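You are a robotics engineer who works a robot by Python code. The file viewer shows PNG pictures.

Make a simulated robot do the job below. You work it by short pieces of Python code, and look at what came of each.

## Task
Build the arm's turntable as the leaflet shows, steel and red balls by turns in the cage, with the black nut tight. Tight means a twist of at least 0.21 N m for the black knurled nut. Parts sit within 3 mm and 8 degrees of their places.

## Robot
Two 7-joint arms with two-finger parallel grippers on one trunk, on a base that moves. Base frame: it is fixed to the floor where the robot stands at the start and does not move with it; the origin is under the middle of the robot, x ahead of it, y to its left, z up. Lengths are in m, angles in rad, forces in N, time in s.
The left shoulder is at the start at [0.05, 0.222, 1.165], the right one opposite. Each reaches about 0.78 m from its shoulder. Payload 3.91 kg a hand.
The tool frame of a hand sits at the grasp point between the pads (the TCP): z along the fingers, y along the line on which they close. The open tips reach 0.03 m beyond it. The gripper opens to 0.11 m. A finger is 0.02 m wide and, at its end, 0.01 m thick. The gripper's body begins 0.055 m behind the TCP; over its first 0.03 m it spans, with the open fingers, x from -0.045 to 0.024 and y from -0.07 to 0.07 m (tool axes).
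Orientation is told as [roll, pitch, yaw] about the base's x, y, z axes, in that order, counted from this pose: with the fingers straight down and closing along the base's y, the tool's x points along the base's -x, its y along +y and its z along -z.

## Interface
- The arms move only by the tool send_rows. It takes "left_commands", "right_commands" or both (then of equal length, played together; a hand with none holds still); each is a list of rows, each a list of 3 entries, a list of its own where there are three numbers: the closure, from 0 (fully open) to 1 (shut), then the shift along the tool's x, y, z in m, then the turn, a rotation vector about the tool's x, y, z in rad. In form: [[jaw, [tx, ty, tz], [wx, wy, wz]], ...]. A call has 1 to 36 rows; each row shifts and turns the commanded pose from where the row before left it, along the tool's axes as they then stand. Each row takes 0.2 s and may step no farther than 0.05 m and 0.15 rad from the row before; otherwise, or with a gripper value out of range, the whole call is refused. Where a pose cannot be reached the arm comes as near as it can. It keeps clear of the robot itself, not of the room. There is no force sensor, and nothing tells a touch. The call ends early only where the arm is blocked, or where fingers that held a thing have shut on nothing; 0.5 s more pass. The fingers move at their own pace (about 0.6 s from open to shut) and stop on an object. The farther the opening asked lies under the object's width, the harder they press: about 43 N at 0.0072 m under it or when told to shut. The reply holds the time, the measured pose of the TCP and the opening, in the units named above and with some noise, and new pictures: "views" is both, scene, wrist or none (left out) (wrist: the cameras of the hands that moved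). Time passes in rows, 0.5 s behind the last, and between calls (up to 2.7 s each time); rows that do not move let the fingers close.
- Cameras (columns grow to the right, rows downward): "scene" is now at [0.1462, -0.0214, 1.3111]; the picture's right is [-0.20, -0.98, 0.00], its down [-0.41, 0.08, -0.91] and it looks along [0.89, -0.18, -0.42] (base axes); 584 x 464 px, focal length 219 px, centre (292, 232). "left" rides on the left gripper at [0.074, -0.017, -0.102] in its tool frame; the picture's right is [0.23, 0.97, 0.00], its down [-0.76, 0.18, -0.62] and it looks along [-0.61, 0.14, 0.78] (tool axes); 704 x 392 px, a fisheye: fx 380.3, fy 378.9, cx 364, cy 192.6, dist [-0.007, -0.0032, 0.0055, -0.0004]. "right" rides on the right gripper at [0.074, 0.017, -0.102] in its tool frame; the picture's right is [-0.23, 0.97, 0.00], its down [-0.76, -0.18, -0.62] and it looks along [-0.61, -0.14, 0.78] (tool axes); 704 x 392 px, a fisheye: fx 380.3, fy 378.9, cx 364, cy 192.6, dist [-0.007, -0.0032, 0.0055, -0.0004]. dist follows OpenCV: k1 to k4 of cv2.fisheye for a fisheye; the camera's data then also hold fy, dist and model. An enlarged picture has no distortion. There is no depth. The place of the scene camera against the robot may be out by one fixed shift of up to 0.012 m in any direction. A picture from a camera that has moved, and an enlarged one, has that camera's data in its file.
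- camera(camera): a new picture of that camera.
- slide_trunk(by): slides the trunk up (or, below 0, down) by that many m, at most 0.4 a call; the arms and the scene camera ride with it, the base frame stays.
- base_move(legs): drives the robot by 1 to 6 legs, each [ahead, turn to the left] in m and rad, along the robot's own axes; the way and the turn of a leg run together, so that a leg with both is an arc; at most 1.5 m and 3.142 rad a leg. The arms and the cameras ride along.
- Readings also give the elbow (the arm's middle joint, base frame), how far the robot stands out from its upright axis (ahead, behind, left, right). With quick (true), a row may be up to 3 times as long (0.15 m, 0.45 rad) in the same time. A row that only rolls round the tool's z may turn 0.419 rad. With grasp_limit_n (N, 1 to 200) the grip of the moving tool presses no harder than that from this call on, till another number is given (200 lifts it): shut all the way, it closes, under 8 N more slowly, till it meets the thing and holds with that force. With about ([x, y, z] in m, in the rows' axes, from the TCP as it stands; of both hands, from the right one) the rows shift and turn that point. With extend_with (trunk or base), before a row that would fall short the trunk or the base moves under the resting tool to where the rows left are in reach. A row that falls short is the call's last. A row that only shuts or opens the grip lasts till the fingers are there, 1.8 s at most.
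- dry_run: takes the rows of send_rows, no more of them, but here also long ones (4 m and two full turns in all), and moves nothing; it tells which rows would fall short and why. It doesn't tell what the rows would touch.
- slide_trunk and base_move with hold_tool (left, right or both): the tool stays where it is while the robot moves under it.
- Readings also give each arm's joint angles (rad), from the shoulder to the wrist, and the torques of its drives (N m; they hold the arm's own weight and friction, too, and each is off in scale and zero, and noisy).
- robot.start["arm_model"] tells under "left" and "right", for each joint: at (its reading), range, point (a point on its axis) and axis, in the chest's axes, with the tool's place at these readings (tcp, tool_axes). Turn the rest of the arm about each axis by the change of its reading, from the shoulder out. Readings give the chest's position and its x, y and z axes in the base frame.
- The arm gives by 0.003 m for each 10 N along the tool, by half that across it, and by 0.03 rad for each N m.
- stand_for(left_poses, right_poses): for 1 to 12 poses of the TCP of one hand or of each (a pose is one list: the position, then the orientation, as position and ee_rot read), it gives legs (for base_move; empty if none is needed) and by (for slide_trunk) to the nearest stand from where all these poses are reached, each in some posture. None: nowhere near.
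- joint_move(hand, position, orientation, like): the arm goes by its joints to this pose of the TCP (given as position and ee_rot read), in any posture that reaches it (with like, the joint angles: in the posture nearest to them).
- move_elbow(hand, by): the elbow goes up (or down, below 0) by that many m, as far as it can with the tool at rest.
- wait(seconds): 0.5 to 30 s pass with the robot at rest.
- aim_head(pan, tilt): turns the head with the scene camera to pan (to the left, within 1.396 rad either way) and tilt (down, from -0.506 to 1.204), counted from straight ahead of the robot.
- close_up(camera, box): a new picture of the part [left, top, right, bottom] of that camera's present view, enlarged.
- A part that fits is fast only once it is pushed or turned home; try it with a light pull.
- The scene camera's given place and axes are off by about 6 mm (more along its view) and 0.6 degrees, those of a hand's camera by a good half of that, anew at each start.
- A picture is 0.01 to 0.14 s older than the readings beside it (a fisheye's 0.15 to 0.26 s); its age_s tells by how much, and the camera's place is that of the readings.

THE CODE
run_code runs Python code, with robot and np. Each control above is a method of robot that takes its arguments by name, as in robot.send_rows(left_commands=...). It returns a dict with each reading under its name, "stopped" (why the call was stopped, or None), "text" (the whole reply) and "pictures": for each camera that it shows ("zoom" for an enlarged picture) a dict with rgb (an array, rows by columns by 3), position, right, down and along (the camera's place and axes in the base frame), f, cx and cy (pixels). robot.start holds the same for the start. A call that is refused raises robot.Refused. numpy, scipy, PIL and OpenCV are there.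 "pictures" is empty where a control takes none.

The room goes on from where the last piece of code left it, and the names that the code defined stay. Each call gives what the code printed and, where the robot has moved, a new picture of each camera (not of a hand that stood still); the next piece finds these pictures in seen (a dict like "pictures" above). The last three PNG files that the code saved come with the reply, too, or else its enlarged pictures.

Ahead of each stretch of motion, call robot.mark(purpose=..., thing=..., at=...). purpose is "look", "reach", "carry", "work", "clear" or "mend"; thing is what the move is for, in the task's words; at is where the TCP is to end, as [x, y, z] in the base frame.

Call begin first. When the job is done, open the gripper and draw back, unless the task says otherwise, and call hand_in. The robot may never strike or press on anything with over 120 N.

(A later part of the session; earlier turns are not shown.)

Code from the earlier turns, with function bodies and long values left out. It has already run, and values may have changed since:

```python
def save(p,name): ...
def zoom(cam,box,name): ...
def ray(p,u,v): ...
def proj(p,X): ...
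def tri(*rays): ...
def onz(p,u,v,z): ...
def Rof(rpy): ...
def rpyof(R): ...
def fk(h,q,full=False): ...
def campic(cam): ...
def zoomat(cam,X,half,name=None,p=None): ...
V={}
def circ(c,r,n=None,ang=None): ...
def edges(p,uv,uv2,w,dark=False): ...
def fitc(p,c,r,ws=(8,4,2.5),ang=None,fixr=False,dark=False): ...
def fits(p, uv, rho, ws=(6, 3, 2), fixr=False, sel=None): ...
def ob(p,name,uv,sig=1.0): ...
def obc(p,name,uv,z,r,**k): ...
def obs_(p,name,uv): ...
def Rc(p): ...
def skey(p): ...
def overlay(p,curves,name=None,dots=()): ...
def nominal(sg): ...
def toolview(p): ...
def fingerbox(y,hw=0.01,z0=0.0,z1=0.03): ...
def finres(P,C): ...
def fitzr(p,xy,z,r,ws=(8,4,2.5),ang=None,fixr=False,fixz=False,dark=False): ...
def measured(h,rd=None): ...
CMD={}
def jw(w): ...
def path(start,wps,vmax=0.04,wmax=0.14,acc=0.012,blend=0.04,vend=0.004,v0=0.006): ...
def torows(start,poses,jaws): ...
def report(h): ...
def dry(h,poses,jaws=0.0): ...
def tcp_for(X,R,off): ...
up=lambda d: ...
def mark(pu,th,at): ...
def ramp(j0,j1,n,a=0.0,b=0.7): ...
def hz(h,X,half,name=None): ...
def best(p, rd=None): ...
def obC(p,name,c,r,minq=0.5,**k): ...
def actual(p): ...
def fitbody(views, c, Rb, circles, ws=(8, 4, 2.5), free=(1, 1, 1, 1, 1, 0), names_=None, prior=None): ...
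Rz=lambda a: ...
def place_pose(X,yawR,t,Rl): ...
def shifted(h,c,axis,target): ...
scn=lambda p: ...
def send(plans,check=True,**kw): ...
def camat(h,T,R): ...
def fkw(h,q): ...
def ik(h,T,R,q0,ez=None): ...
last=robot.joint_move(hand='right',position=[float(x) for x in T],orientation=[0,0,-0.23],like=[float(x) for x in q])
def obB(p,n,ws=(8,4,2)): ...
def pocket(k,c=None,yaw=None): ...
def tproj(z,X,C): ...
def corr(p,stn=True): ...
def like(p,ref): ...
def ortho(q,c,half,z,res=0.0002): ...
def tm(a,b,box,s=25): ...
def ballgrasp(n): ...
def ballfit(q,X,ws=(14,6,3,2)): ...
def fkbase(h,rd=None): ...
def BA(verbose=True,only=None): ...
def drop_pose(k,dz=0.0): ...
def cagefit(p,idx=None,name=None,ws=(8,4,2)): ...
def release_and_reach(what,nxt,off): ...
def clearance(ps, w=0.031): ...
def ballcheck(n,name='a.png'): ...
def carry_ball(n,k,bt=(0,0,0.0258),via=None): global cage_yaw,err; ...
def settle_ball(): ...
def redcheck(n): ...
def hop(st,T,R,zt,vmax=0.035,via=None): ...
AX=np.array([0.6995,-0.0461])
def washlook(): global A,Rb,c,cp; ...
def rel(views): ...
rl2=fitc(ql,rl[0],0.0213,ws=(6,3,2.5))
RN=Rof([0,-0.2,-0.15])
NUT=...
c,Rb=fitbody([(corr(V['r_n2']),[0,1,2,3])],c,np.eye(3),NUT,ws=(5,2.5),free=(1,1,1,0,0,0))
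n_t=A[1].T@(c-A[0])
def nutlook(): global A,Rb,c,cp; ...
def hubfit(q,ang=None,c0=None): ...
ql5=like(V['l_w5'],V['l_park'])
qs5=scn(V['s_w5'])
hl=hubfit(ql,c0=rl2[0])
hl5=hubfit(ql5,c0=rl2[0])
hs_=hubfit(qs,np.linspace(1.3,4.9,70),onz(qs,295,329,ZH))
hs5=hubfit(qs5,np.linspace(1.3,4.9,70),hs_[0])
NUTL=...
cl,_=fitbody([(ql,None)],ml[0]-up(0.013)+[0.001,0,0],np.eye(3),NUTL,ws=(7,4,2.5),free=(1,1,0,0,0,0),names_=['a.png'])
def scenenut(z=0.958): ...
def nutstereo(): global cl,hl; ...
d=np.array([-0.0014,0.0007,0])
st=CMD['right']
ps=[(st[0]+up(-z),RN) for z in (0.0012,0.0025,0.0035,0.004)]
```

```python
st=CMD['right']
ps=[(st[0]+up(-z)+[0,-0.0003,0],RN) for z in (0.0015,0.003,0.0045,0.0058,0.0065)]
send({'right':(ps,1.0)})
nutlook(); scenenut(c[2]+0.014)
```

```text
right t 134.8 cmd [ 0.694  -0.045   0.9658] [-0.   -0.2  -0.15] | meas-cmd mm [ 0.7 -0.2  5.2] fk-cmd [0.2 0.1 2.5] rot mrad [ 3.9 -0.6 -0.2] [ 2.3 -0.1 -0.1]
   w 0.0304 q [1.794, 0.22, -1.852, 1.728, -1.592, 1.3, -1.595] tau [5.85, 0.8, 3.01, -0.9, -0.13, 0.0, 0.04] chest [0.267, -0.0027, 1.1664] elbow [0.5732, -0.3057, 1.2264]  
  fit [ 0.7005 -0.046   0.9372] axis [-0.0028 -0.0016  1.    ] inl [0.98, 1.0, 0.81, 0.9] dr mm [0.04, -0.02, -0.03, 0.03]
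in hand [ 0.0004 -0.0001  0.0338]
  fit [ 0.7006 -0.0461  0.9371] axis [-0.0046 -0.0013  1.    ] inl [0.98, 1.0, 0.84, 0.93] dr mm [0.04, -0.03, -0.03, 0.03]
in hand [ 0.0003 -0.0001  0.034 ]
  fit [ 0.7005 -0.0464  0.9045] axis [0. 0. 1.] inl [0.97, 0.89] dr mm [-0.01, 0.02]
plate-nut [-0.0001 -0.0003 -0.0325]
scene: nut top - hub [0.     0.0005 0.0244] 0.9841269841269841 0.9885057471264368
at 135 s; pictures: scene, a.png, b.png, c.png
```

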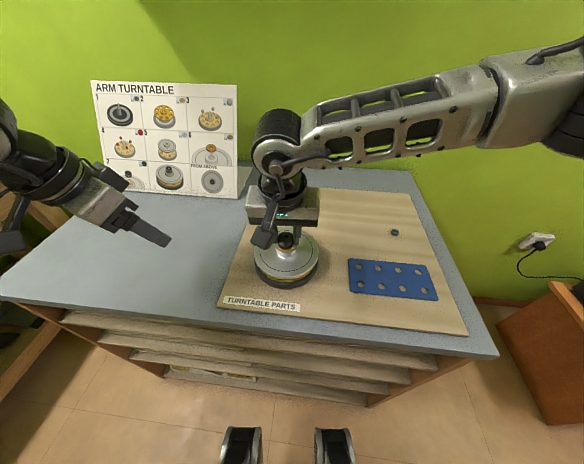

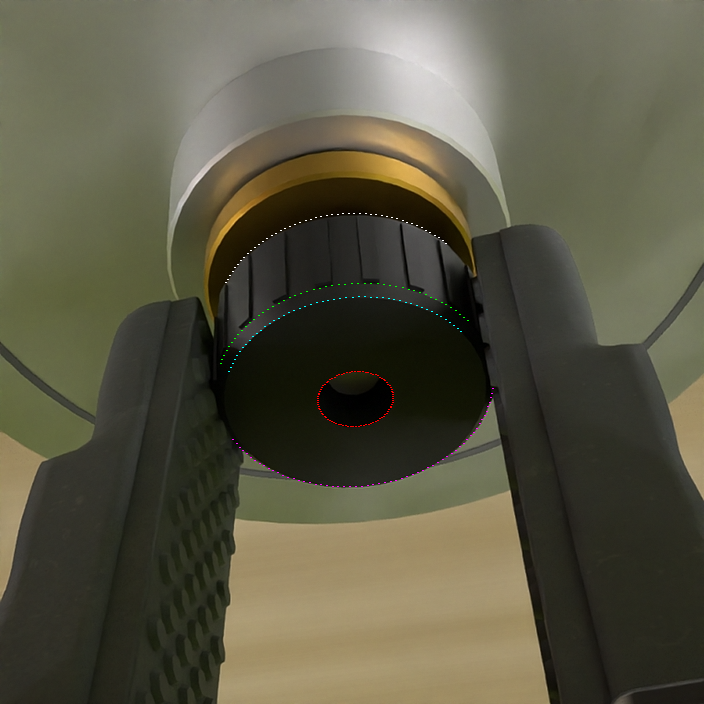

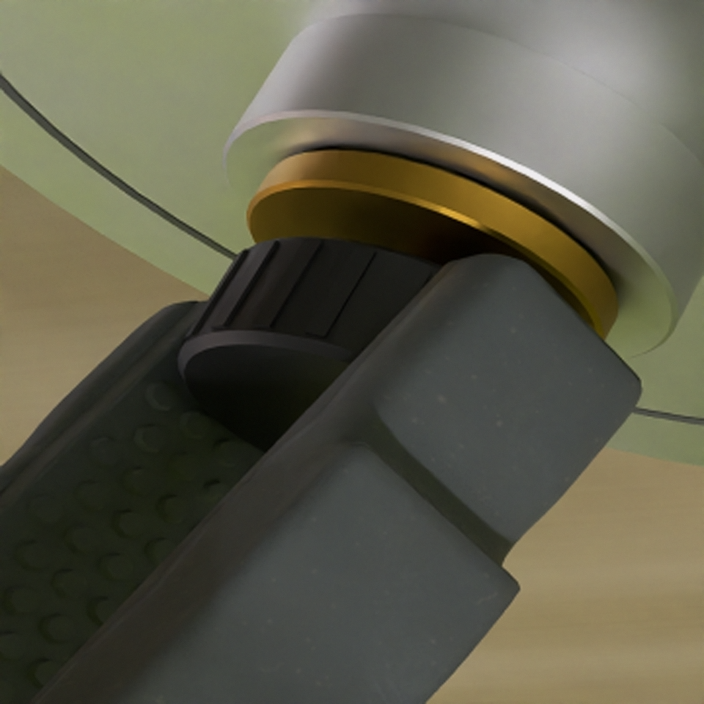

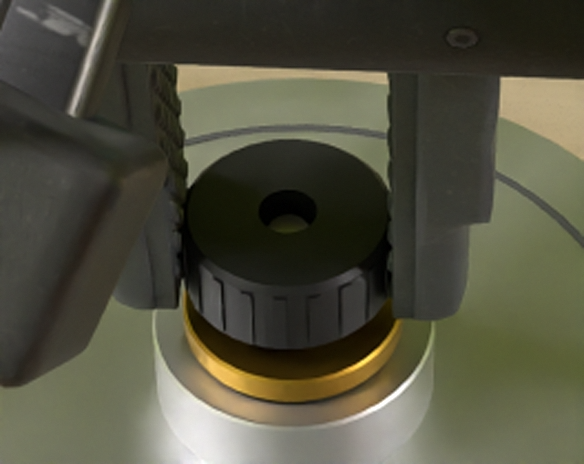

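```python
st=CMD['right']; NP=st[0]+st[1]@n_t; print(NP)
def angles(total,vmax,acc,v0=None):
    s=np.linspace(0,abs(total),2000); v0=v0 or acc*0.6
    v=np.minimum(vmax,np.minimum(np.sqrt(v0**2+2*acc*s),np.sqrt(v0**2+2*acc*(s[-1]-s)))); T=np.r_[0,np.cumsum(np.diff(s)/v[1:])]
    n=int(np.ceil(T[-1])); return np.sign(total)*np.interp(np.linspace(0,T[-1],n+1)[1:],T,s)
an=angles(-4.3,0.148,0.07); ps=[]
for i,a in enumerate(an):
    R=Rz(a)@st[1]; ps.append((NP+up(0.002*min(1,(i+1)/4)+a*0.00125/2/np.pi)-R@n_t,R))
print(len(ps)); mark('work','black nut',ps[-1][0])
send({'right':(ps,1.0)}); print(last['text'][-520:-300])
def nutheight(z,tag='b.png'):
    V['l_n']=hz('left',[*AX,0.94],30,tag); V['s_n3']=hz('scene',[*AX,0.94],22,'c.png')
    try: return scenenut(z)
    except Exception as e: print(e)
nutheight(0.95); V['r_n']=best(hz('right',[*AX,0.94],100,'a.png'))
```

```text
[ 0.7001 -0.046   0.9328]
31
right t 141.6 cmd [ 0.7017 -0.052   0.967 ] [-0.     -0.2     1.8332] | meas-cmd mm [-2.   1.5  2.1] fk-cmd [-0.3  0.5  1.4] rot mrad [6.8 1.8 2.8] [7.1 4.3 3.2]
   w 0.0308 q [1.913, 0.248, -2.059, 1.571, -1.044, 1.051, 2.292] tau [9.24, 2.59, 3.94, -4.1, -1.01, 0.22, 0.11] chest [0.2671, -0.0024, 1.1659] elbow [0.5635, -0.315, 1.2538]  
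gles: [1.913, 0.248, -2.059, 1.571, -1.044, 1.051, 2.292]
right_joint torques: [9.24, 2.59, 3.94, -4.1, -1.01, 0.22, 0.11]
right_elbow: [0.5635, -0.315, 1.2538]
right joints allow a turn about the tool's z of: [1.047, -5
scene: nut top - hub [0.     0.0005 0.0237] 0.9852941176470589 0.8888888888888888
at 142 s; pictures: scene, right, b.png, c.png, a.png
```

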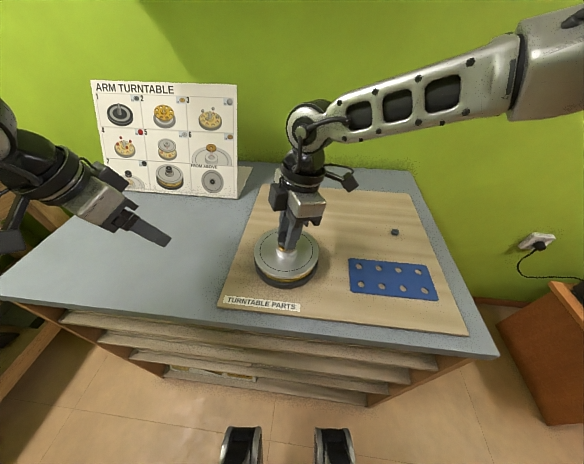

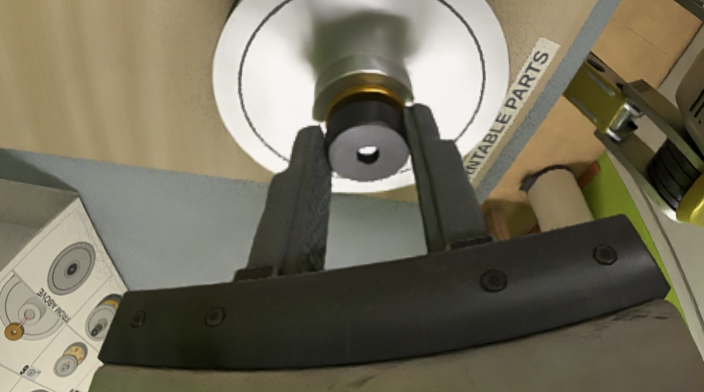

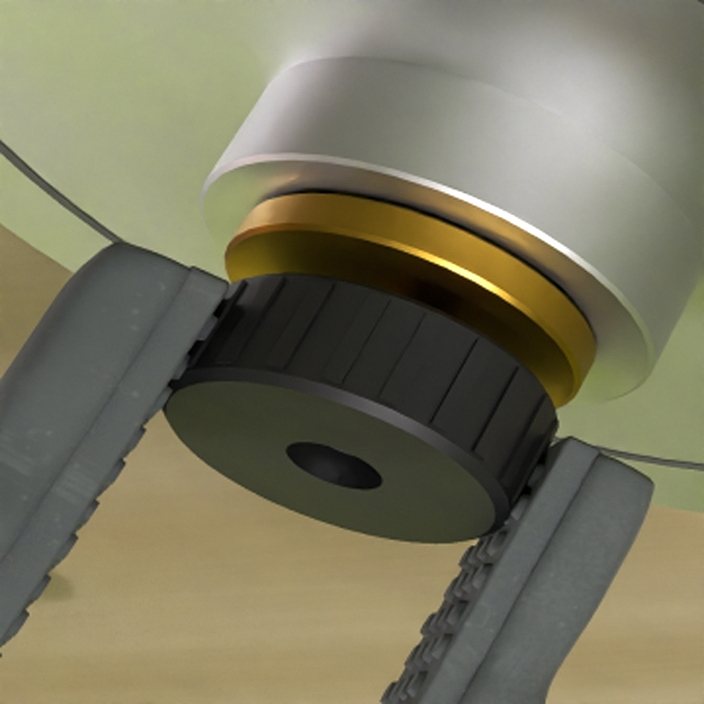

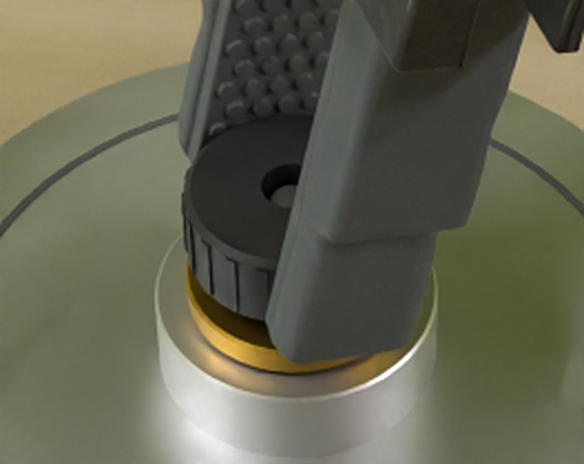

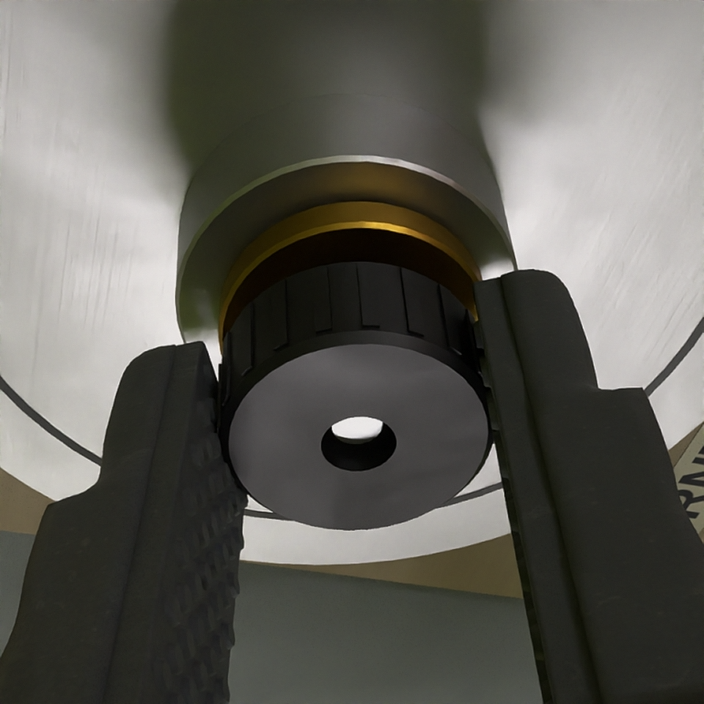

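```python
def leftnut():
    ql=like(V['l_n'],V['l_park']); h_=hubfit(ql,np.linspace(0.6,3.3,70),rl2[0]); best_=None
    for z in np.arange(0.019,0.0255,0.001):
        try: m_=fitc(ql,h_[0]+[0,0.0005,z],0.00435,ws=(5,2.5),fixr=True)
        except Exception: continue
        if best_ is None or m_[2]*m_[3]>best_[2]*best_[3]: best_=m_
    o=ql['position']; dd=best_[0]-o; t=((h_[0]+[0,0.0005,0]-o)[:2]@dd[:2])/(dd[:2]@dd[:2]); X=o+dd*t
    print('left: hub',h_[0],'nut top - hub',np.round((X-h_[0])*1e3,2),round(best_[2],2),best_[3]); return X-h_[0]
leftnut()
st=CMD['right']; YAW=-4.45; UP=np.array([0.6997,-0.0464,0.9688]); Y0=0.92
mark('work','black nut',UP)
ps=[(st[0]+up(0.0012),st[1])]; js=[jw(0.05)]
ps.append(ps[0]); js.append(jw(0.05))
tip0=ps[0][0]+st[1]@[0,0,0.03]; tip1=UP-up(0.03)
for k,dy in ((0.4,0.08),(0.75,0.2),(1.0,0.335)):
    R=Rof([0,-0.2*(1-k),YAW+dy]); ps.append((tip0+(tip1-tip0)*k-R@[0,0,0.03],R)); js.append(jw(0.05))
for a in angles(Y0-(YAW+0.335),0.41,0.16,0.13):
    ps.append((UP,Rof([0,0,YAW+0.335+a]))); js.append(jw(0.05))
print(len(ps)); send({'right':(ps,js)}); YAW=Y0
nutheight(0.95); leftnut()
def nut_in_hand(zb,name='a.png'):
    z=best(hz('right',[*AX,0.94],100)); A=actual(z); yw_=rpyof(A[1])[2]
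    c,Rb=fitbody([(corr(z),[0,2])],[0.7,-0.046,zb],Rz(yw_+0.15),NUT,ws=(16,8,4),free=(1,1,0,0,0,0))
    c,Rb=fitbody([(corr(z),[0,1,2,3])],c,Rb,NUT,ws=(4,2),free=(1,1,1,0,0,0),names_=[name]); t=A[1].T@(c-A[0]); print('nut in hand',t,'world offset',A[1]@t); return A[1]@t
nd=nut_in_hand(0.9359)
```

```text
left: hub [ 0.7004 -0.0469  0.9262] nut top - hub [ 0.11  0.54 23.64] 0.87 90
19
right t 145.7 cmd [ 0.6997 -0.0464  0.9688] [0.   0.   0.92] | meas-cmd mm [1.3 0.  1.5] fk-cmd [ 1.1 -0.8  0.7] rot mrad [2.8 0.4 2. ] [4.2 0.5 1.4]
   w 0.0498 q [1.696, 0.218, -1.745, 1.548, -1.442, 1.424, -2.864] tau [9.41, -0.01, 7.2, -1.01, 0.09, 0.08, 0.05] chest [0.2672, -0.0028, 1.165] elbow [0.5807, -0.3005, 1.1995]  
scene: nut top - hub [0.     0.0006 0.0238] 1.0 0.9047619047619048
left: hub [ 0.7003 -0.0472  0.9262] nut top - hub [ 0.09  0.53 23.72] 0.84 77
  fit [ 0.7007 -0.0449  0.9359] axis [0. 0. 1.] inl [0.75, 0.88] dr mm [0.03, 0.03]
  fit [ 0.7003 -0.0453  0.9367] axis [0. 0. 1.] inl [1.0, 1.0, 0.93, 1.0] dr mm [0.03, -0.0, -0.0, -0.0]
nut in hand [-0.0006  0.0015  0.0335] world offset [-0.0008  0.0015 -0.0335]
at 146 s; pictures: scene, right, b.png, c.png, a.png
```

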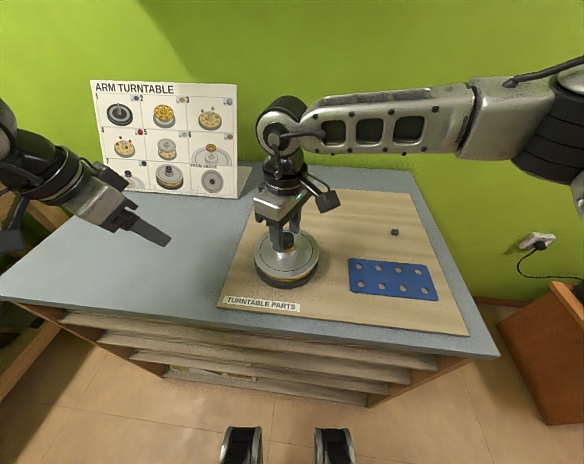

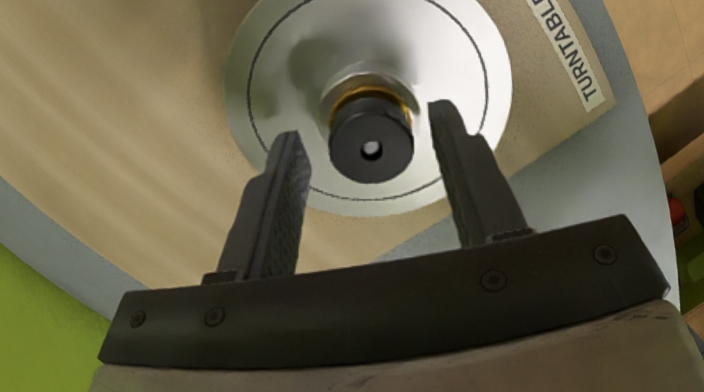

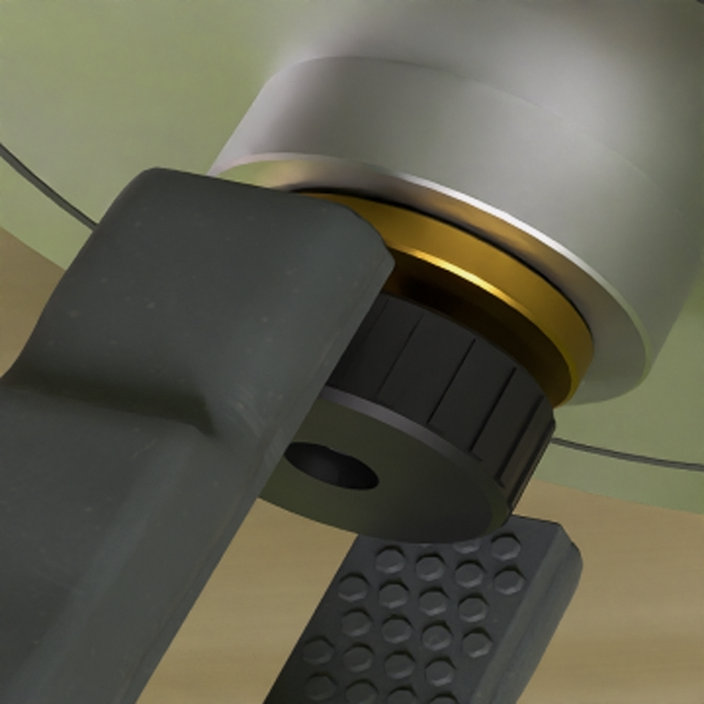

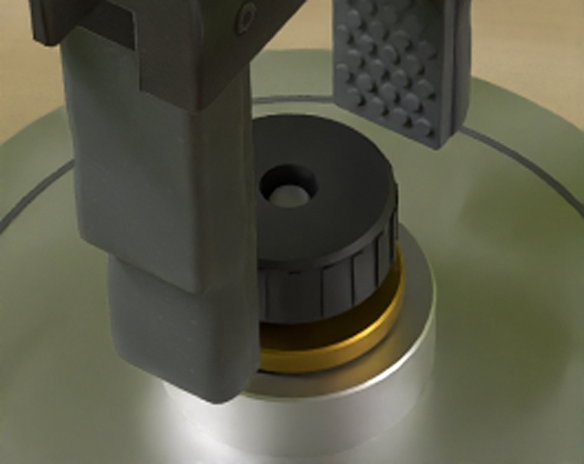

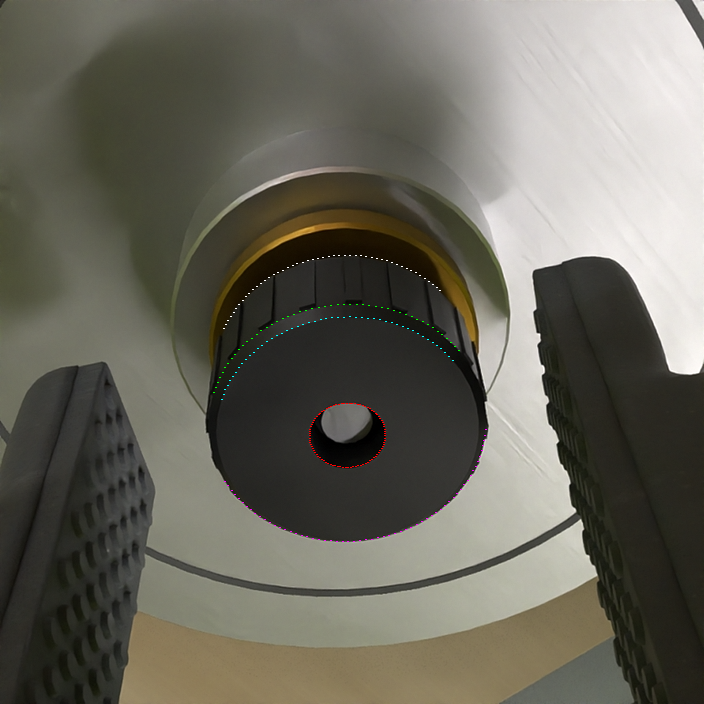

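```python
UP=UP+[-0.0007,0.0012,-0.0003]; K=0.00125/2/np.pi; TURNED=4.3
def grip_nut(F):
    R=Rof([0,0,YAW]); moved=np.linalg.norm(UP-CMD['right'][0])>1e-5
    send({'right':(([(UP,R)] if moved else [])+[(UP,R)],([jw(0.042)] if moved else [])+[1.0])},grasp_limit_n=F)
    assert 0.028<last['right_grip_width']<0.035
def turn(total,vmax=0.41,acc=0.14):
    global UP,YAW,TURNED
    ps=[(UP+up(K*a),Rof([0,0,YAW+a])) for a in angles(-total,vmax,acc)]
    mark('work','black nut',ps[-1][0]); send({'right':(ps,1.0)}); UP=ps[-1][0]; YAW-=total; TURNED+=total; print('turned',TURNED)
def swing_back(to=0.92,w=0.044):
    global YAW
    ps=[(UP,Rof([0,0,YAW]))]+[(UP,Rof([0,0,YAW+a])) for a in angles(to-YAW,0.41,0.16)]
    mark('work','black nut',UP); send({'right':(ps,jw(w))}); YAW=to
grip_nut(14); turn(5.7)
nutheight(0.949); leftnut(); nd=nut_in_hand(0.935)
```

```text
right t 147.5 cmd [ 0.699  -0.0452  0.9685] [0.   0.   0.92] | meas-cmd mm [0.9 0.2 1.6] fk-cmd [ 0.1 -0.6 -0.2] rot mrad [2.8 0.4 2. ] [3.3 1.3 1.2]
   w 0.0313 q [1.695, 0.215, -1.747, 1.552, -1.443, 1.422, -2.857] tau [9.02, 0.14, 7.15, -1.14, -0.08, 0.06, 0.02] chest [0.2672, -0.0028, 1.165] elbow [0.5807, -0.3005, 1.1995]  
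right t 151.2 cmd [ 0.699  -0.0452  0.9674] [0.     0.     1.5032] | meas-cmd mm [ 0.2 -0.9  0.9] fk-cmd [ 0.2 -0.7 -0.4] rot mrad [ 0.8 -3.1 -0.2] [ 1.8 -1.1 -1.1]
   w 0.0313 q [2.005, 0.091, -2.15, 1.553, -1.07, 1.094, 2.737] tau [9.48, 1.73, 6.34, -3.83, -0.19, 0.11, -0.09] chest [0.2673, -0.0027, 1.1655] elbow [0.5632, -0.2697, 1.2802]  
turned 10.0
too many indices for array: array is 1-dimensional, but 2 were indexed
left: hub [ 0.7003 -0.0474  0.9262] nut top - hub [ 0.13  0.55 22.62] 0.93 89
  fit [ 0.6993 -0.0456  0.935 ] axis [0. 0. 1.] inl [0.84, 0.97] dr mm [0.03, -0.04]
  fit [ 0.6994 -0.0453  0.9346] axis [0. 0. 1.] inl [1.0, 1.0, 0.97, 0.97] dr mm [0.03, -0.0, -0.02, -0.0]
nut in hand [-0.0007 -0.0001  0.0331] world offset [ 0.0002  0.0007 -0.0331]
at 151 s; pictures: scene, right, b.png, c.png, a.png
```

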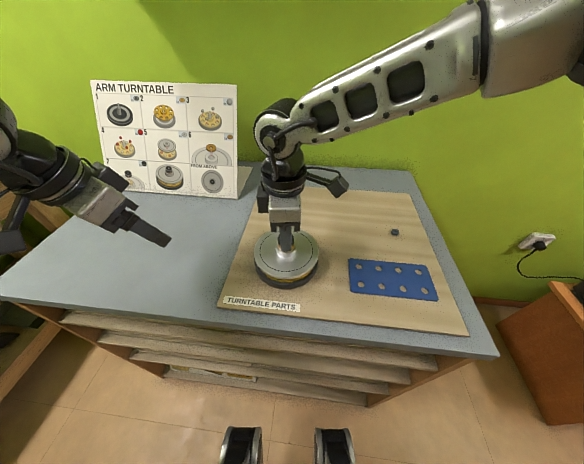

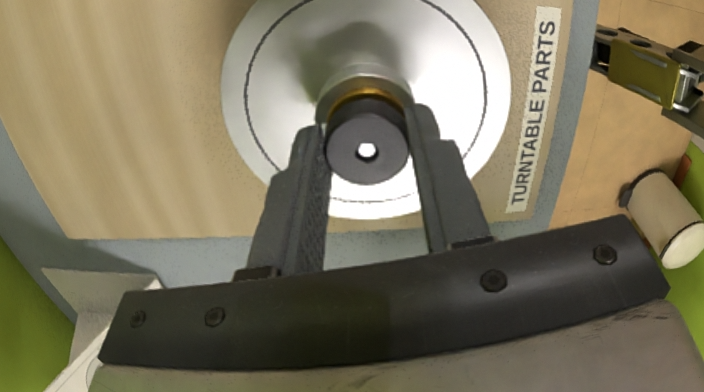

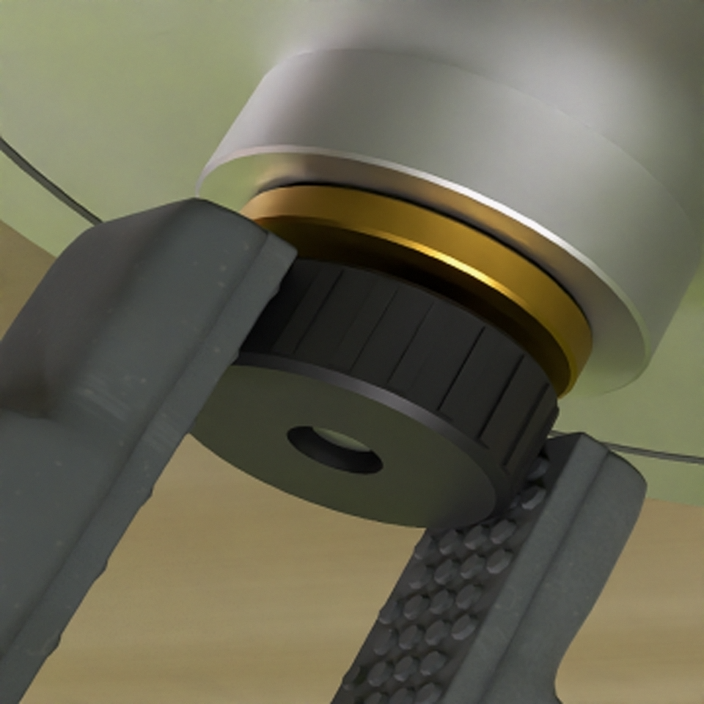

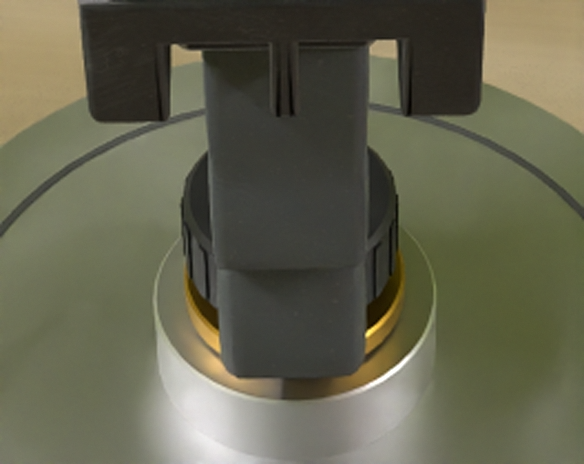

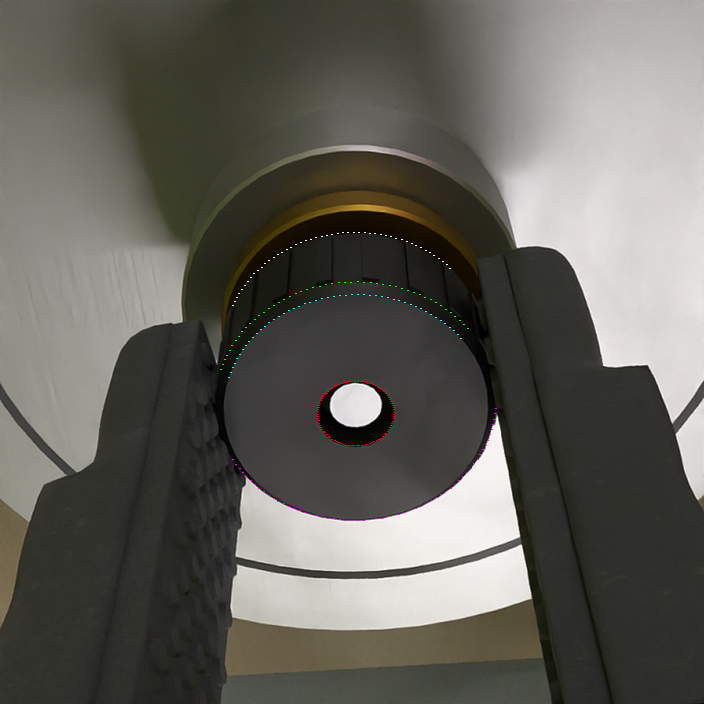

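```python
w5=fitc(ql5,hl5[0]+up(0.0052),0.0163,ws=(6,3,2),ang=np.linspace(0.5,3.3,60)); w5b=fitc(qs5,hs5[0]+up(0.0052),0.0163,ws=(3,2),ang=np.linspace(1.6,4.6,60),fixr=True); print(w5,w5b,rel([(ql5,hl5[0],w5[0]),(qs5,hs5[0],w5b[0])]))
UP=UP+[0.0002,0.0003,0]
swing_back(); grip_nut(14); turn(5.7)
nutheight(0.948); leftnut(); nd=nut_in_hand(0.9338)
```

```text
(array([ 0.7001, -0.0477,  0.9314]), np.float64(0.016658096860353855), 0.9111111111111111, 45) (array([ 0.6987, -0.0464,  0.9314]), 0.0163, 1.0, 56) (array([-0.0006,  0.    ,  0.0056]), [0.00013409583327467074, 0.00013409583327464612])
right t 155.3 cmd [ 0.6992 -0.0449  0.9674] [0.   0.   0.92] | meas-cmd mm [ 0.5 -0.9  0.7] fk-cmd [ 0.3 -0.1  0.1] rot mrad [2.6 1.8 0. ] [4.9 2.1 1.8]
   w 0.0444 q [1.691, 0.213, -1.745, 1.548, -1.445, 1.422, -2.859] tau [8.92, -0.53, 7.32, -1.51, 0.08, 0.11, 0.05] chest [0.2672, -0.0028, 1.1648] elbow [0.5783, -0.3066, 1.198]  
right t 156.7 cmd [ 0.6992 -0.0449  0.9674] [0.   0.   0.92] | meas-cmd mm [0.6 0.7 0.2] fk-cmd [0.4 0.1 0.1] rot mrad [ 1.  3. -0.] [ 2.9  2.5 -0.2]
   w 0.0313 q [1.691, 0.211, -1.745, 1.546, -1.445, 1.424, -2.857] tau [9.23, 0.14, 7.16, -1.19, -0.06, 0.07, 0.01] chest [0.2672, -0.0027, 1.1648] elbow [0.5783, -0.3066, 1.198]  
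right t 160.3 cmd [ 0.6992 -0.0449  0.9662] [0.     0.     1.5032] | meas-cmd mm [0.  0.2 1. ] fk-cmd [ 0.3 -0.5  0.2] rot mrad [ 8.2  2.4 -6.2] [ 6.6  1.5 -5. ]
   w 0.0313 q [2.0, 0.093, -2.147, 1.55, -1.07, 1.094, 2.738] tau [9.62, 3.31, 4.39, -4.16, -0.6, 0.13, 0.03] chest [0.2669, -0.0025, 1.1647] elbow [0.5669, -0.2708, 1.2767]  
turned 15.7
too many indices for array: array is 1-dimensional, but 2 were indexed
left: hub [ 0.7005 -0.0471  0.9262] nut top - hub [ 0.13  0.55 21.46] 0.9 87
  fit [ 0.6996 -0.0451  0.9338] axis [0. 0. 1.] inl [1.0, 0.93] dr mm [0.03, -0.03]
  fit [ 0.6996 -0.0451  0.9337] axis [0. 0. 1.] inl [1.0, 1.0, 1.0, 1.0] dr mm [0.03, -0.0, -0.02, 0.0]
nut in hand [ 0.0002 -0.0001  0.0329] world offset [ 0.      0.0001 -0.0329]
at 160 s; pictures: scene, b.png, c.png, a.png
```

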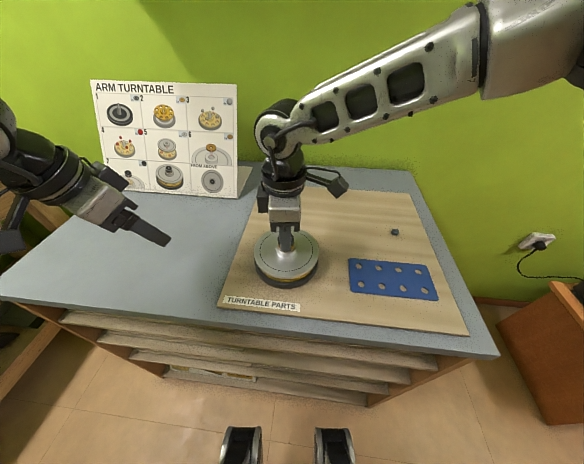

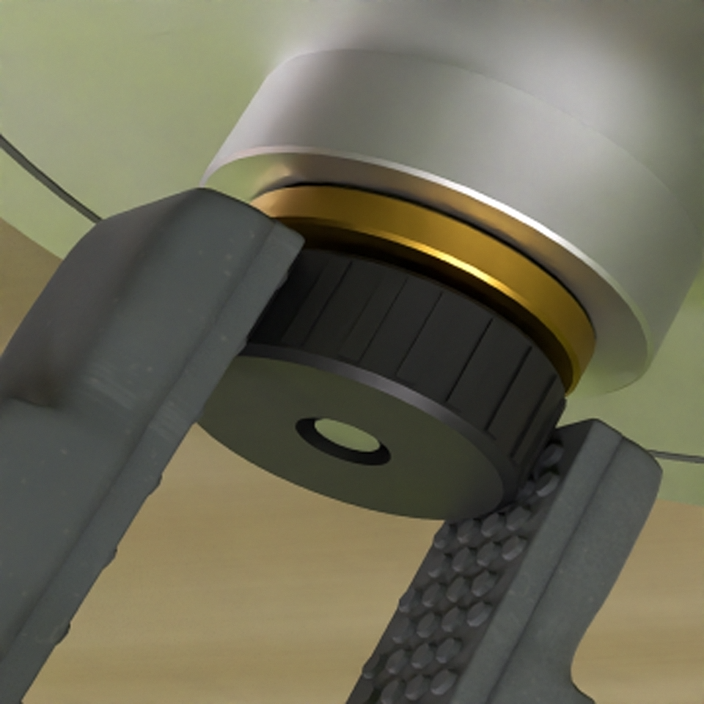

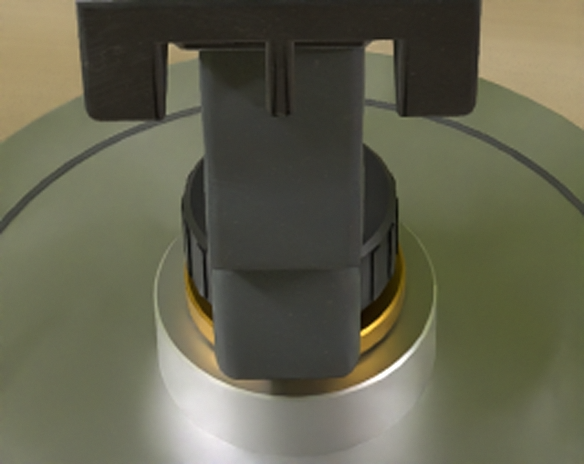

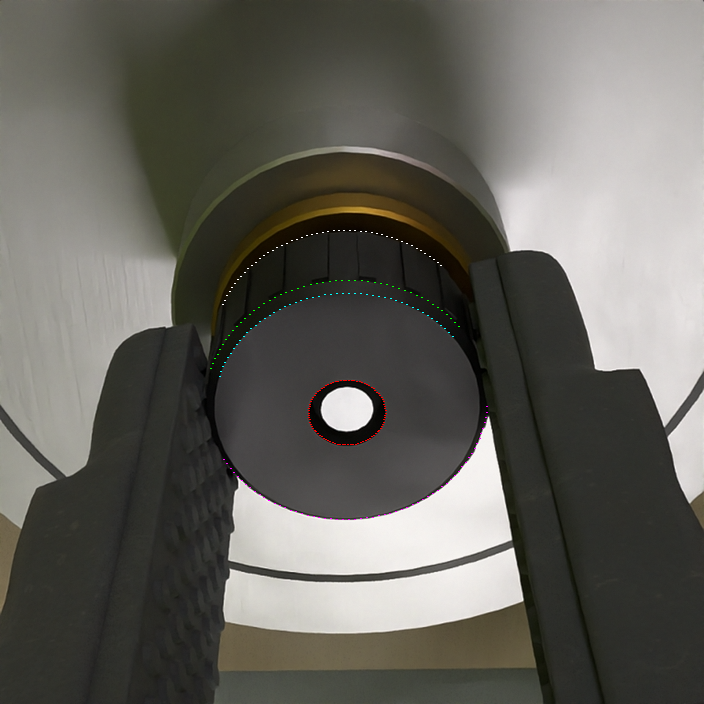

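```python
UP=UP+[0.0,-0.0004,0]
swing_back(); grip_nut(14); turn(5.7)
nutheight(0.947); leftnut(); nd=nut_in_hand(0.9326)
```

```text
right t 164.5 cmd [ 0.6992 -0.0453  0.9662] [0.   0.   0.92] | meas-cmd mm [1.4 0.2 0.7] fk-cmd [ 1.  -0.2  1. ] rot mrad [1.4 0.2 4. ] [ 0.3 -0.4  5.1]
   w 0.0442 q [1.681, 0.213, -1.733, 1.546, -1.459, 1.435, -2.861] tau [9.23, -0.33, 7.51, -1.42, 0.08, 0.15, -0.04] chest [0.2672, -0.0028, 1.1647] elbow [0.58, -0.3052, 1.1938]  
right t 165.7 cmd [ 0.6992 -0.0453  0.9662] [0.   0.   0.92] | meas-cmd mm [1.2 0.5 0.8] fk-cmd [ 1.1 -0.8  1.1] rot mrad [ 0.4  2.2 -2. ] [ 1.3  1.4 -4.1]
   w 0.0312 q [1.681, 0.215, -1.733, 1.546, -1.457, 1.435, -2.854] tau [9.25, 1.45, 6.77, -0.81, -0.2, 0.46, 0.01] chest [0.2672, -0.0026, 1.1647] elbow [0.58, -0.3052, 1.1938]  
right t 169.3 cmd [ 0.6992 -0.0453  0.9651] [0.     0.     1.5032] | meas-cmd mm [-0.1  0.1  1.7] fk-cmd [0.6 0.3 0.7] rot mrad [ 5.7 -4.4 -4.2] [ 4.7 -4.9 -6. ]
   w 0.031 q [1.993, 0.096, -2.138, 1.553, -1.089, 1.098, 2.751] tau [8.42, 1.18, 4.22, -2.9, 0.01, 0.09, 0.04] chest [0.267, -0.0027, 1.1646] elbow [0.5664, -0.2744, 1.2778]  
turned 21.4
too many indices for array: array is 1-dimensional, but 2 were indexed
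left: hub [ 0.7007 -0.0477  0.9262] nut top - hub [ 0.09  0.53 20.02] 0.84 25
  fit [ 0.7    -0.046   0.9326] axis [0. 0. 1.] inl [0.44, 0.3] dr mm [-0.04, 0.18]
  fit [ 0.7    -0.0465  0.9333] axis [0. 0. 1.] inl [0.8, 0.94, 0.69, 0.83] dr mm [0.01, -0.01, -0.01, 0.03]
nut in hand [ 0.0017 -0.0008  0.0326] world offset [ 0.0008 -0.0016 -0.0326]
at 169 s; pictures: scene, b.png, c.png, a.png
```

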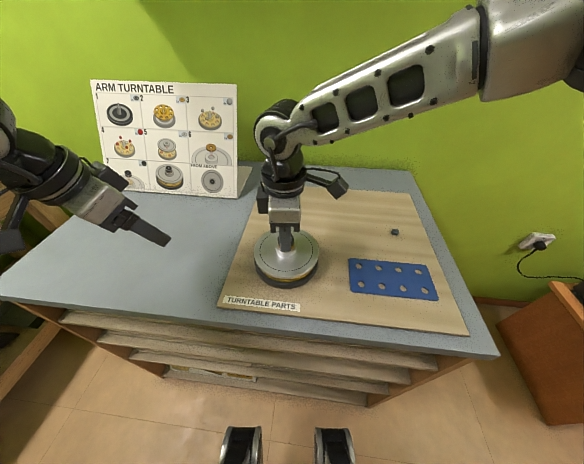

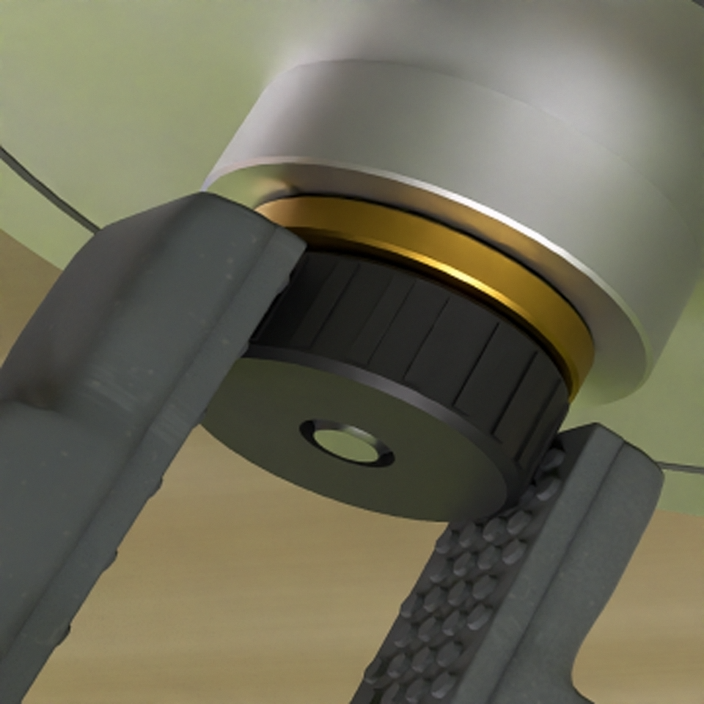

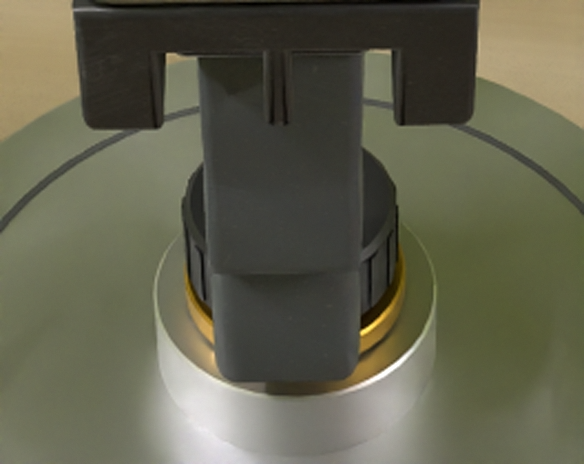

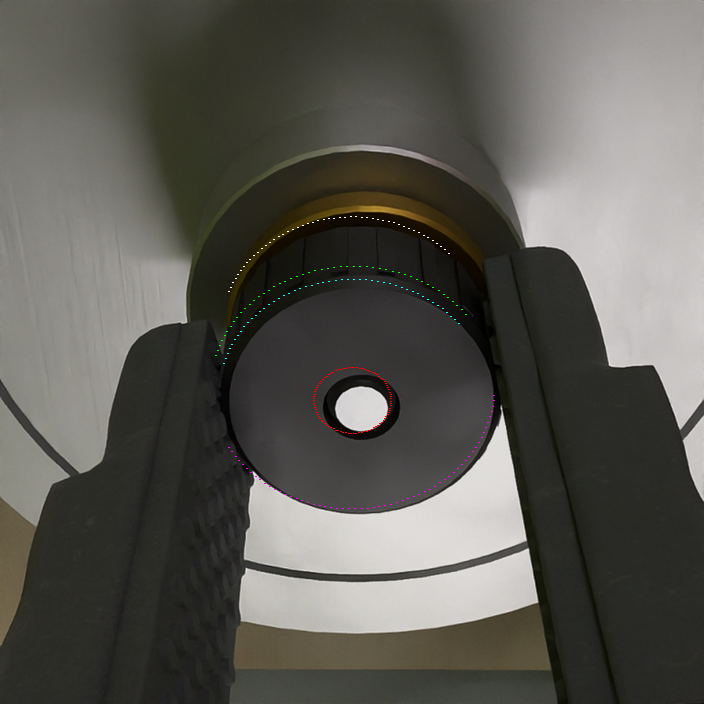

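```python
UP=UP+[-0.0003,0.0,0]
swing_back(); grip_nut(14); turn(3.3)
hist=[(TURNED,last['right_joint torques'][6])]
while last['right_joint torques'][6]<0.13 and TURNED<26.2:
    turn(0.18,0.1,0.1); hist.append((round(TURNED,2),last['right_joint torques'][6]))
print(hist)
V['l_n']=hz('left',[*AX,0.94],30,'b.png'); V['s_n3']=hz('scene',[*AX,0.94],22,'c.png'); V['r_t0']=best(hz('right',[*AX,0.94],100,'a.png')); V['l_t0']=hz('left',[*AX,0.905],72)
```

```text
right t 173.4 cmd [ 0.6989 -0.0453  0.9651] [0.   0.   0.92] | meas-cmd mm [1.8 0.9 1. ] fk-cmd [ 0.6 -0.7 -0.6] rot mrad [-3.6  0.2  5. ] [-2.6  0.7  5.2]
   w 0.044 q [1.677, 0.213, -1.737, 1.548, -1.463, 1.433, -2.859] tau [9.13, -0.37, 7.04, -1.3, -0.05, 0.1, 0.04] chest [0.2672, -0.0027, 1.1653] elbow [0.5788, -0.3071, 1.1944]  
right t 174.8 cmd [ 0.6989 -0.0453  0.9651] [0.   0.   0.92] | meas-cmd mm [1.4 1.2 1. ] fk-cmd [ 0.6 -0.7 -0.6] rot mrad [-1.2  3.4 -5. ] [-2.7  0.7 -3.8]
   w 0.0307 q [1.677, 0.213, -1.737, 1.548, -1.463, 1.433, -2.85] tau [9.24, 0.35, 7.18, -1.14, -0.11, 0.07, 0.06] chest [0.2672, -0.0027, 1.1654] elbow [0.5788, -0.3071, 1.1944]  
right t 177.2 cmd [ 0.6989 -0.0453  0.9644] [ 0.    0.   -2.38] | meas-cmd mm [ 0.5 -0.6  0.6] fk-cmd [ 0.1 -1.8 -0.5] rot mrad [ 1.3 -2.9 -6. ] [-0.1 -3.5 -7.1]
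   w 0.0309 q [1.806, 0.187, -1.901, 1.557, -1.33, 1.295, 0.433] tau [8.96, 0.43, 5.69, -1.08, 0.34, 0.75, -0.01] chest [0.2675, -0.0026, 1.1652] elbow [0.5743, -0.2973, 1.2296]  
turned 24.7
right t 177.9 cmd [ 0.6989 -0.0453  0.9644] [ 0.    0.   -2.56] | meas-cmd mm [ 0.4 -0.6  0.6] fk-cmd [-0.4 -0.5 -0.6] rot mrad [ 1.4 -3.9 -5. ] [ 1.4 -6.3 -1.6]
   w 0.0308 q [1.813, 0.183, -1.909, 1.56, -1.325, 1.285, 0.611] tau [8.42, -0.42, 5.48, -0.78, 0.51, 0.15, 0.04] chest [0.2673, -0.0028, 1.1652] elbow [0.5736, -0.2963, 1.2306]  
turned 24.88
right t 178.6 cmd [ 0.6989 -0.0453  0.9644] [ 0.    0.   -2.74] | meas-cmd mm [ 0.4 -0.5  0.5] fk-cmd [ 0.3 -1.  -0.4] rot mrad [ 2.5 -3.3  0. ] [ 1.3 -1.1  1.7]
   w 0.0308 q [1.819, 0.18, -1.918, 1.553, -1.311, 1.281, 0.778] tau [9.22, 1.15, 6.87, -1.63, 0.08, -0.07, 0.09] chest [0.2672, -0.0028, 1.1652] elbow [0.5773, -0.298, 1.2307]  
turned 25.06
right t 179.3 cmd [ 0.6989 -0.0453  0.9643] [ 0.    0.   -2.92] | meas-cmd mm [ 0.3 -0.5  0.5] fk-cmd [-0.5 -1.4 -0.9] rot mrad [ 2.2 -0.5  2. ] [-1.1  0.5  0.9]
   w 0.0308 q [1.843, 0.171, -1.95, 1.555, -1.283, 1.257, 0.953] tau [9.16, 1.24, 6.5, -2.36, 0.3, -0.08, 0.22] chest [0.2672, -0.0028, 1.1649] elbow [0.575, -0.2955, 1.2398]  
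turned 25.24
[(24.7, -0.01), (24.88, 0.04), (25.06, 0.09), (25.24, 0.22)]
at 179 s; pictures: scene, right, b.png, c.png, a.png
```

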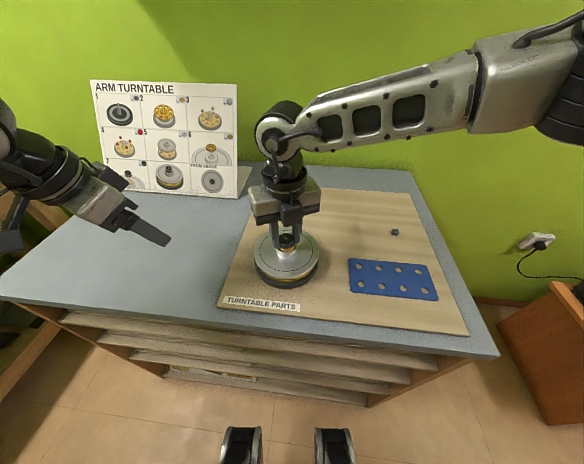

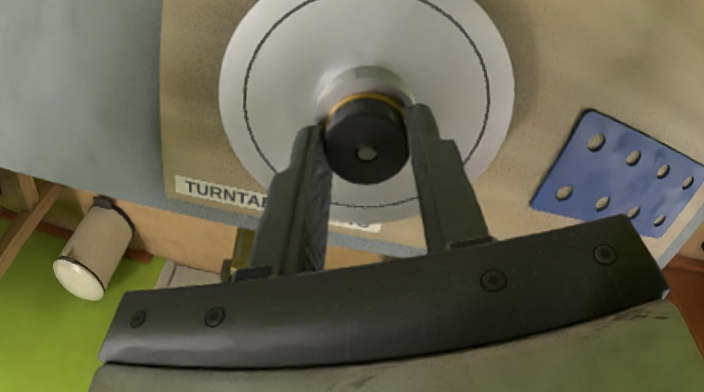

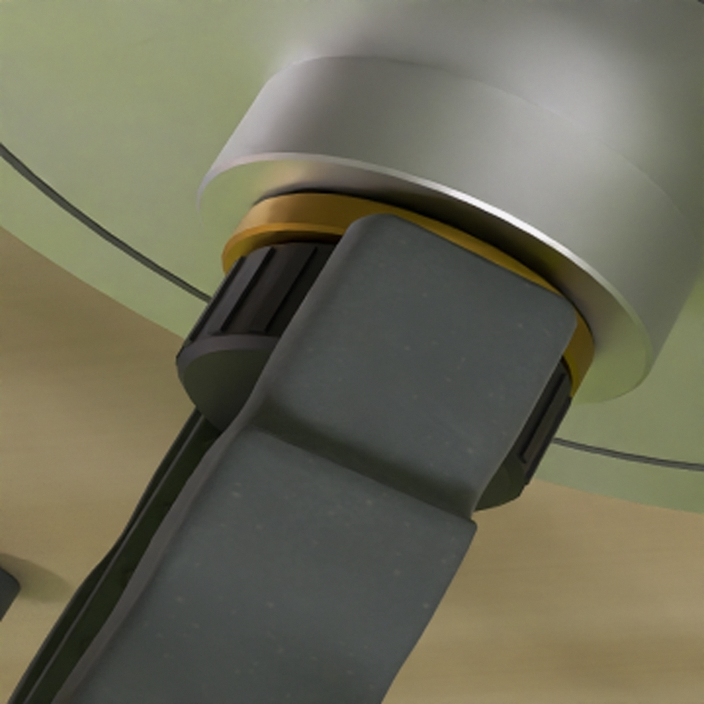

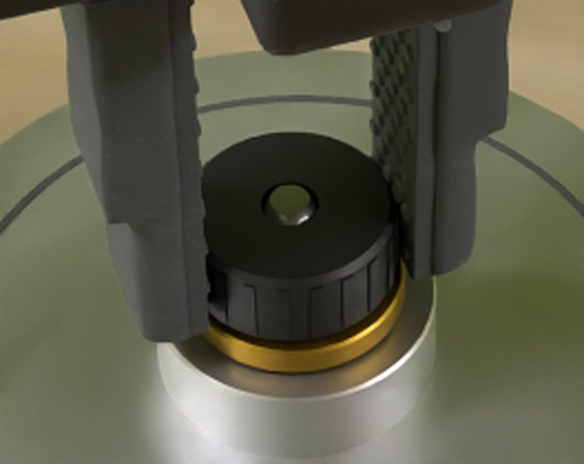

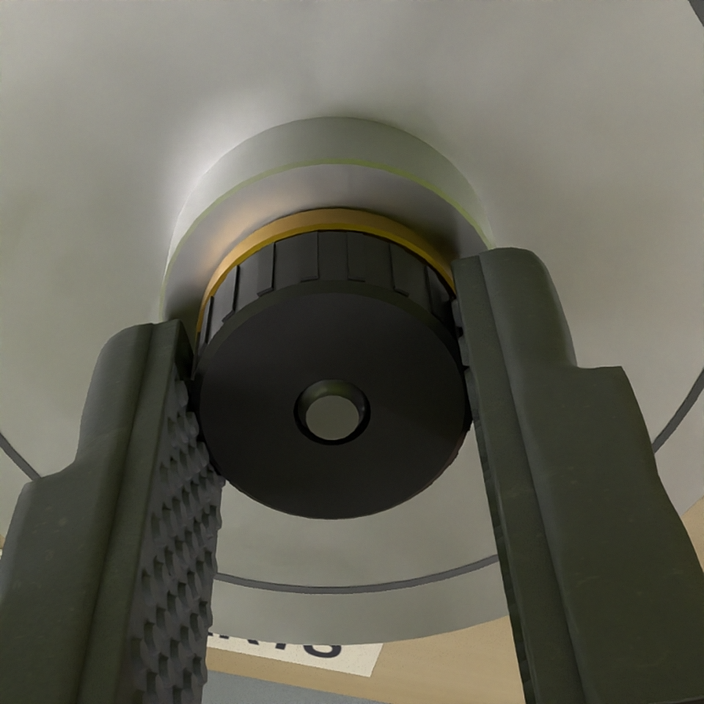

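```python
for i in range(3):
    turn(0.08,0.05,0.1); hist.append((round(TURNED,2),last['right_joint torques'][6]))
    if hist[-1][1]>=0.35: break
print(hist)
V['r_t1']=best(hz('right',[*AX,0.94],100)); V['l_t1']=hz('left',[*AX,0.905],72)
save(np.hstack([V['r_t0']['rgb'],V['r_t1']['rgb']]),'a.png'); save(np.hstack([V['l_t0']['rgb'],V['l_t1']['rgb']]),'b.png')
s1=hz('scene',[*AX,0.94],22); save(np.hstack([V['s_n3']['rgb'],s1['rgb']]),'c.png')
```

```text
right t 180.0 cmd [ 0.6989 -0.0453  0.9643] [ 0.  0. -3.] | meas-cmd mm [ 0.2 -0.6  0.5] fk-cmd [-0.3 -1.2 -0. ] rot mrad [2.7 2.4 5. ] [3.  2.9 5.4]
   w 0.0308 q [1.847, 0.171, -1.953, 1.553, -1.274, 1.253, 1.023] tau [10.17, 2.65, 6.14, -3.71, -0.44, 0.3, 0.25] chest [0.2672, -0.0025, 1.1648] elbow [0.5741, -0.2932, 1.2403]  
turned 25.319999999999997
right t 180.6 cmd [ 0.6989 -0.0453  0.9643] [ 0.    0.   -3.08] | meas-cmd mm [ 0.3 -0.6  0.5] fk-cmd [-0.5 -1.1 -0.7] rot mrad [ 6.6  6.5 13. ] [ 6.6  6.8 11.2]
   w 0.0309 q [1.848, 0.171, -1.957, 1.552, -1.267, 1.248, 1.093] tau [9.72, 2.63, 5.6, -3.52, -0.5, 0.21, 0.29] chest [0.2671, -0.0025, 1.1649] elbow [0.5741, -0.2932, 1.2403]  
turned 25.399999999999995
right t 181.3 cmd [ 0.6989 -0.0453  0.9643] [0.     0.     3.1232] | meas-cmd mm [-0.4 -0.5  0.5] fk-cmd [-0.9 -0.4 -0.3] rot mrad [ 3.  -1.   4.8] [5.  0.8 7. ]
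   w 0.0311 q [1.855, 0.168, -1.963, 1.557, -1.267, 1.241, 1.183] tau [9.26, 2.78, 5.53, -3.22, -0.21, 0.46, 0.3] chest [0.2672, -0.0025, 1.1649] elbow [0.5736, -0.2911, 1.2398]  
turned 25.479999999999993
[(24.7, -0.01), (24.88, 0.04), (25.06, 0.09), (25.24, 0.22), (25.32, 0.25), (25.4, 0.29), (25.48, 0.3)]
at 181 s; pictures: scene, right, a.png, b.png, c.png
```

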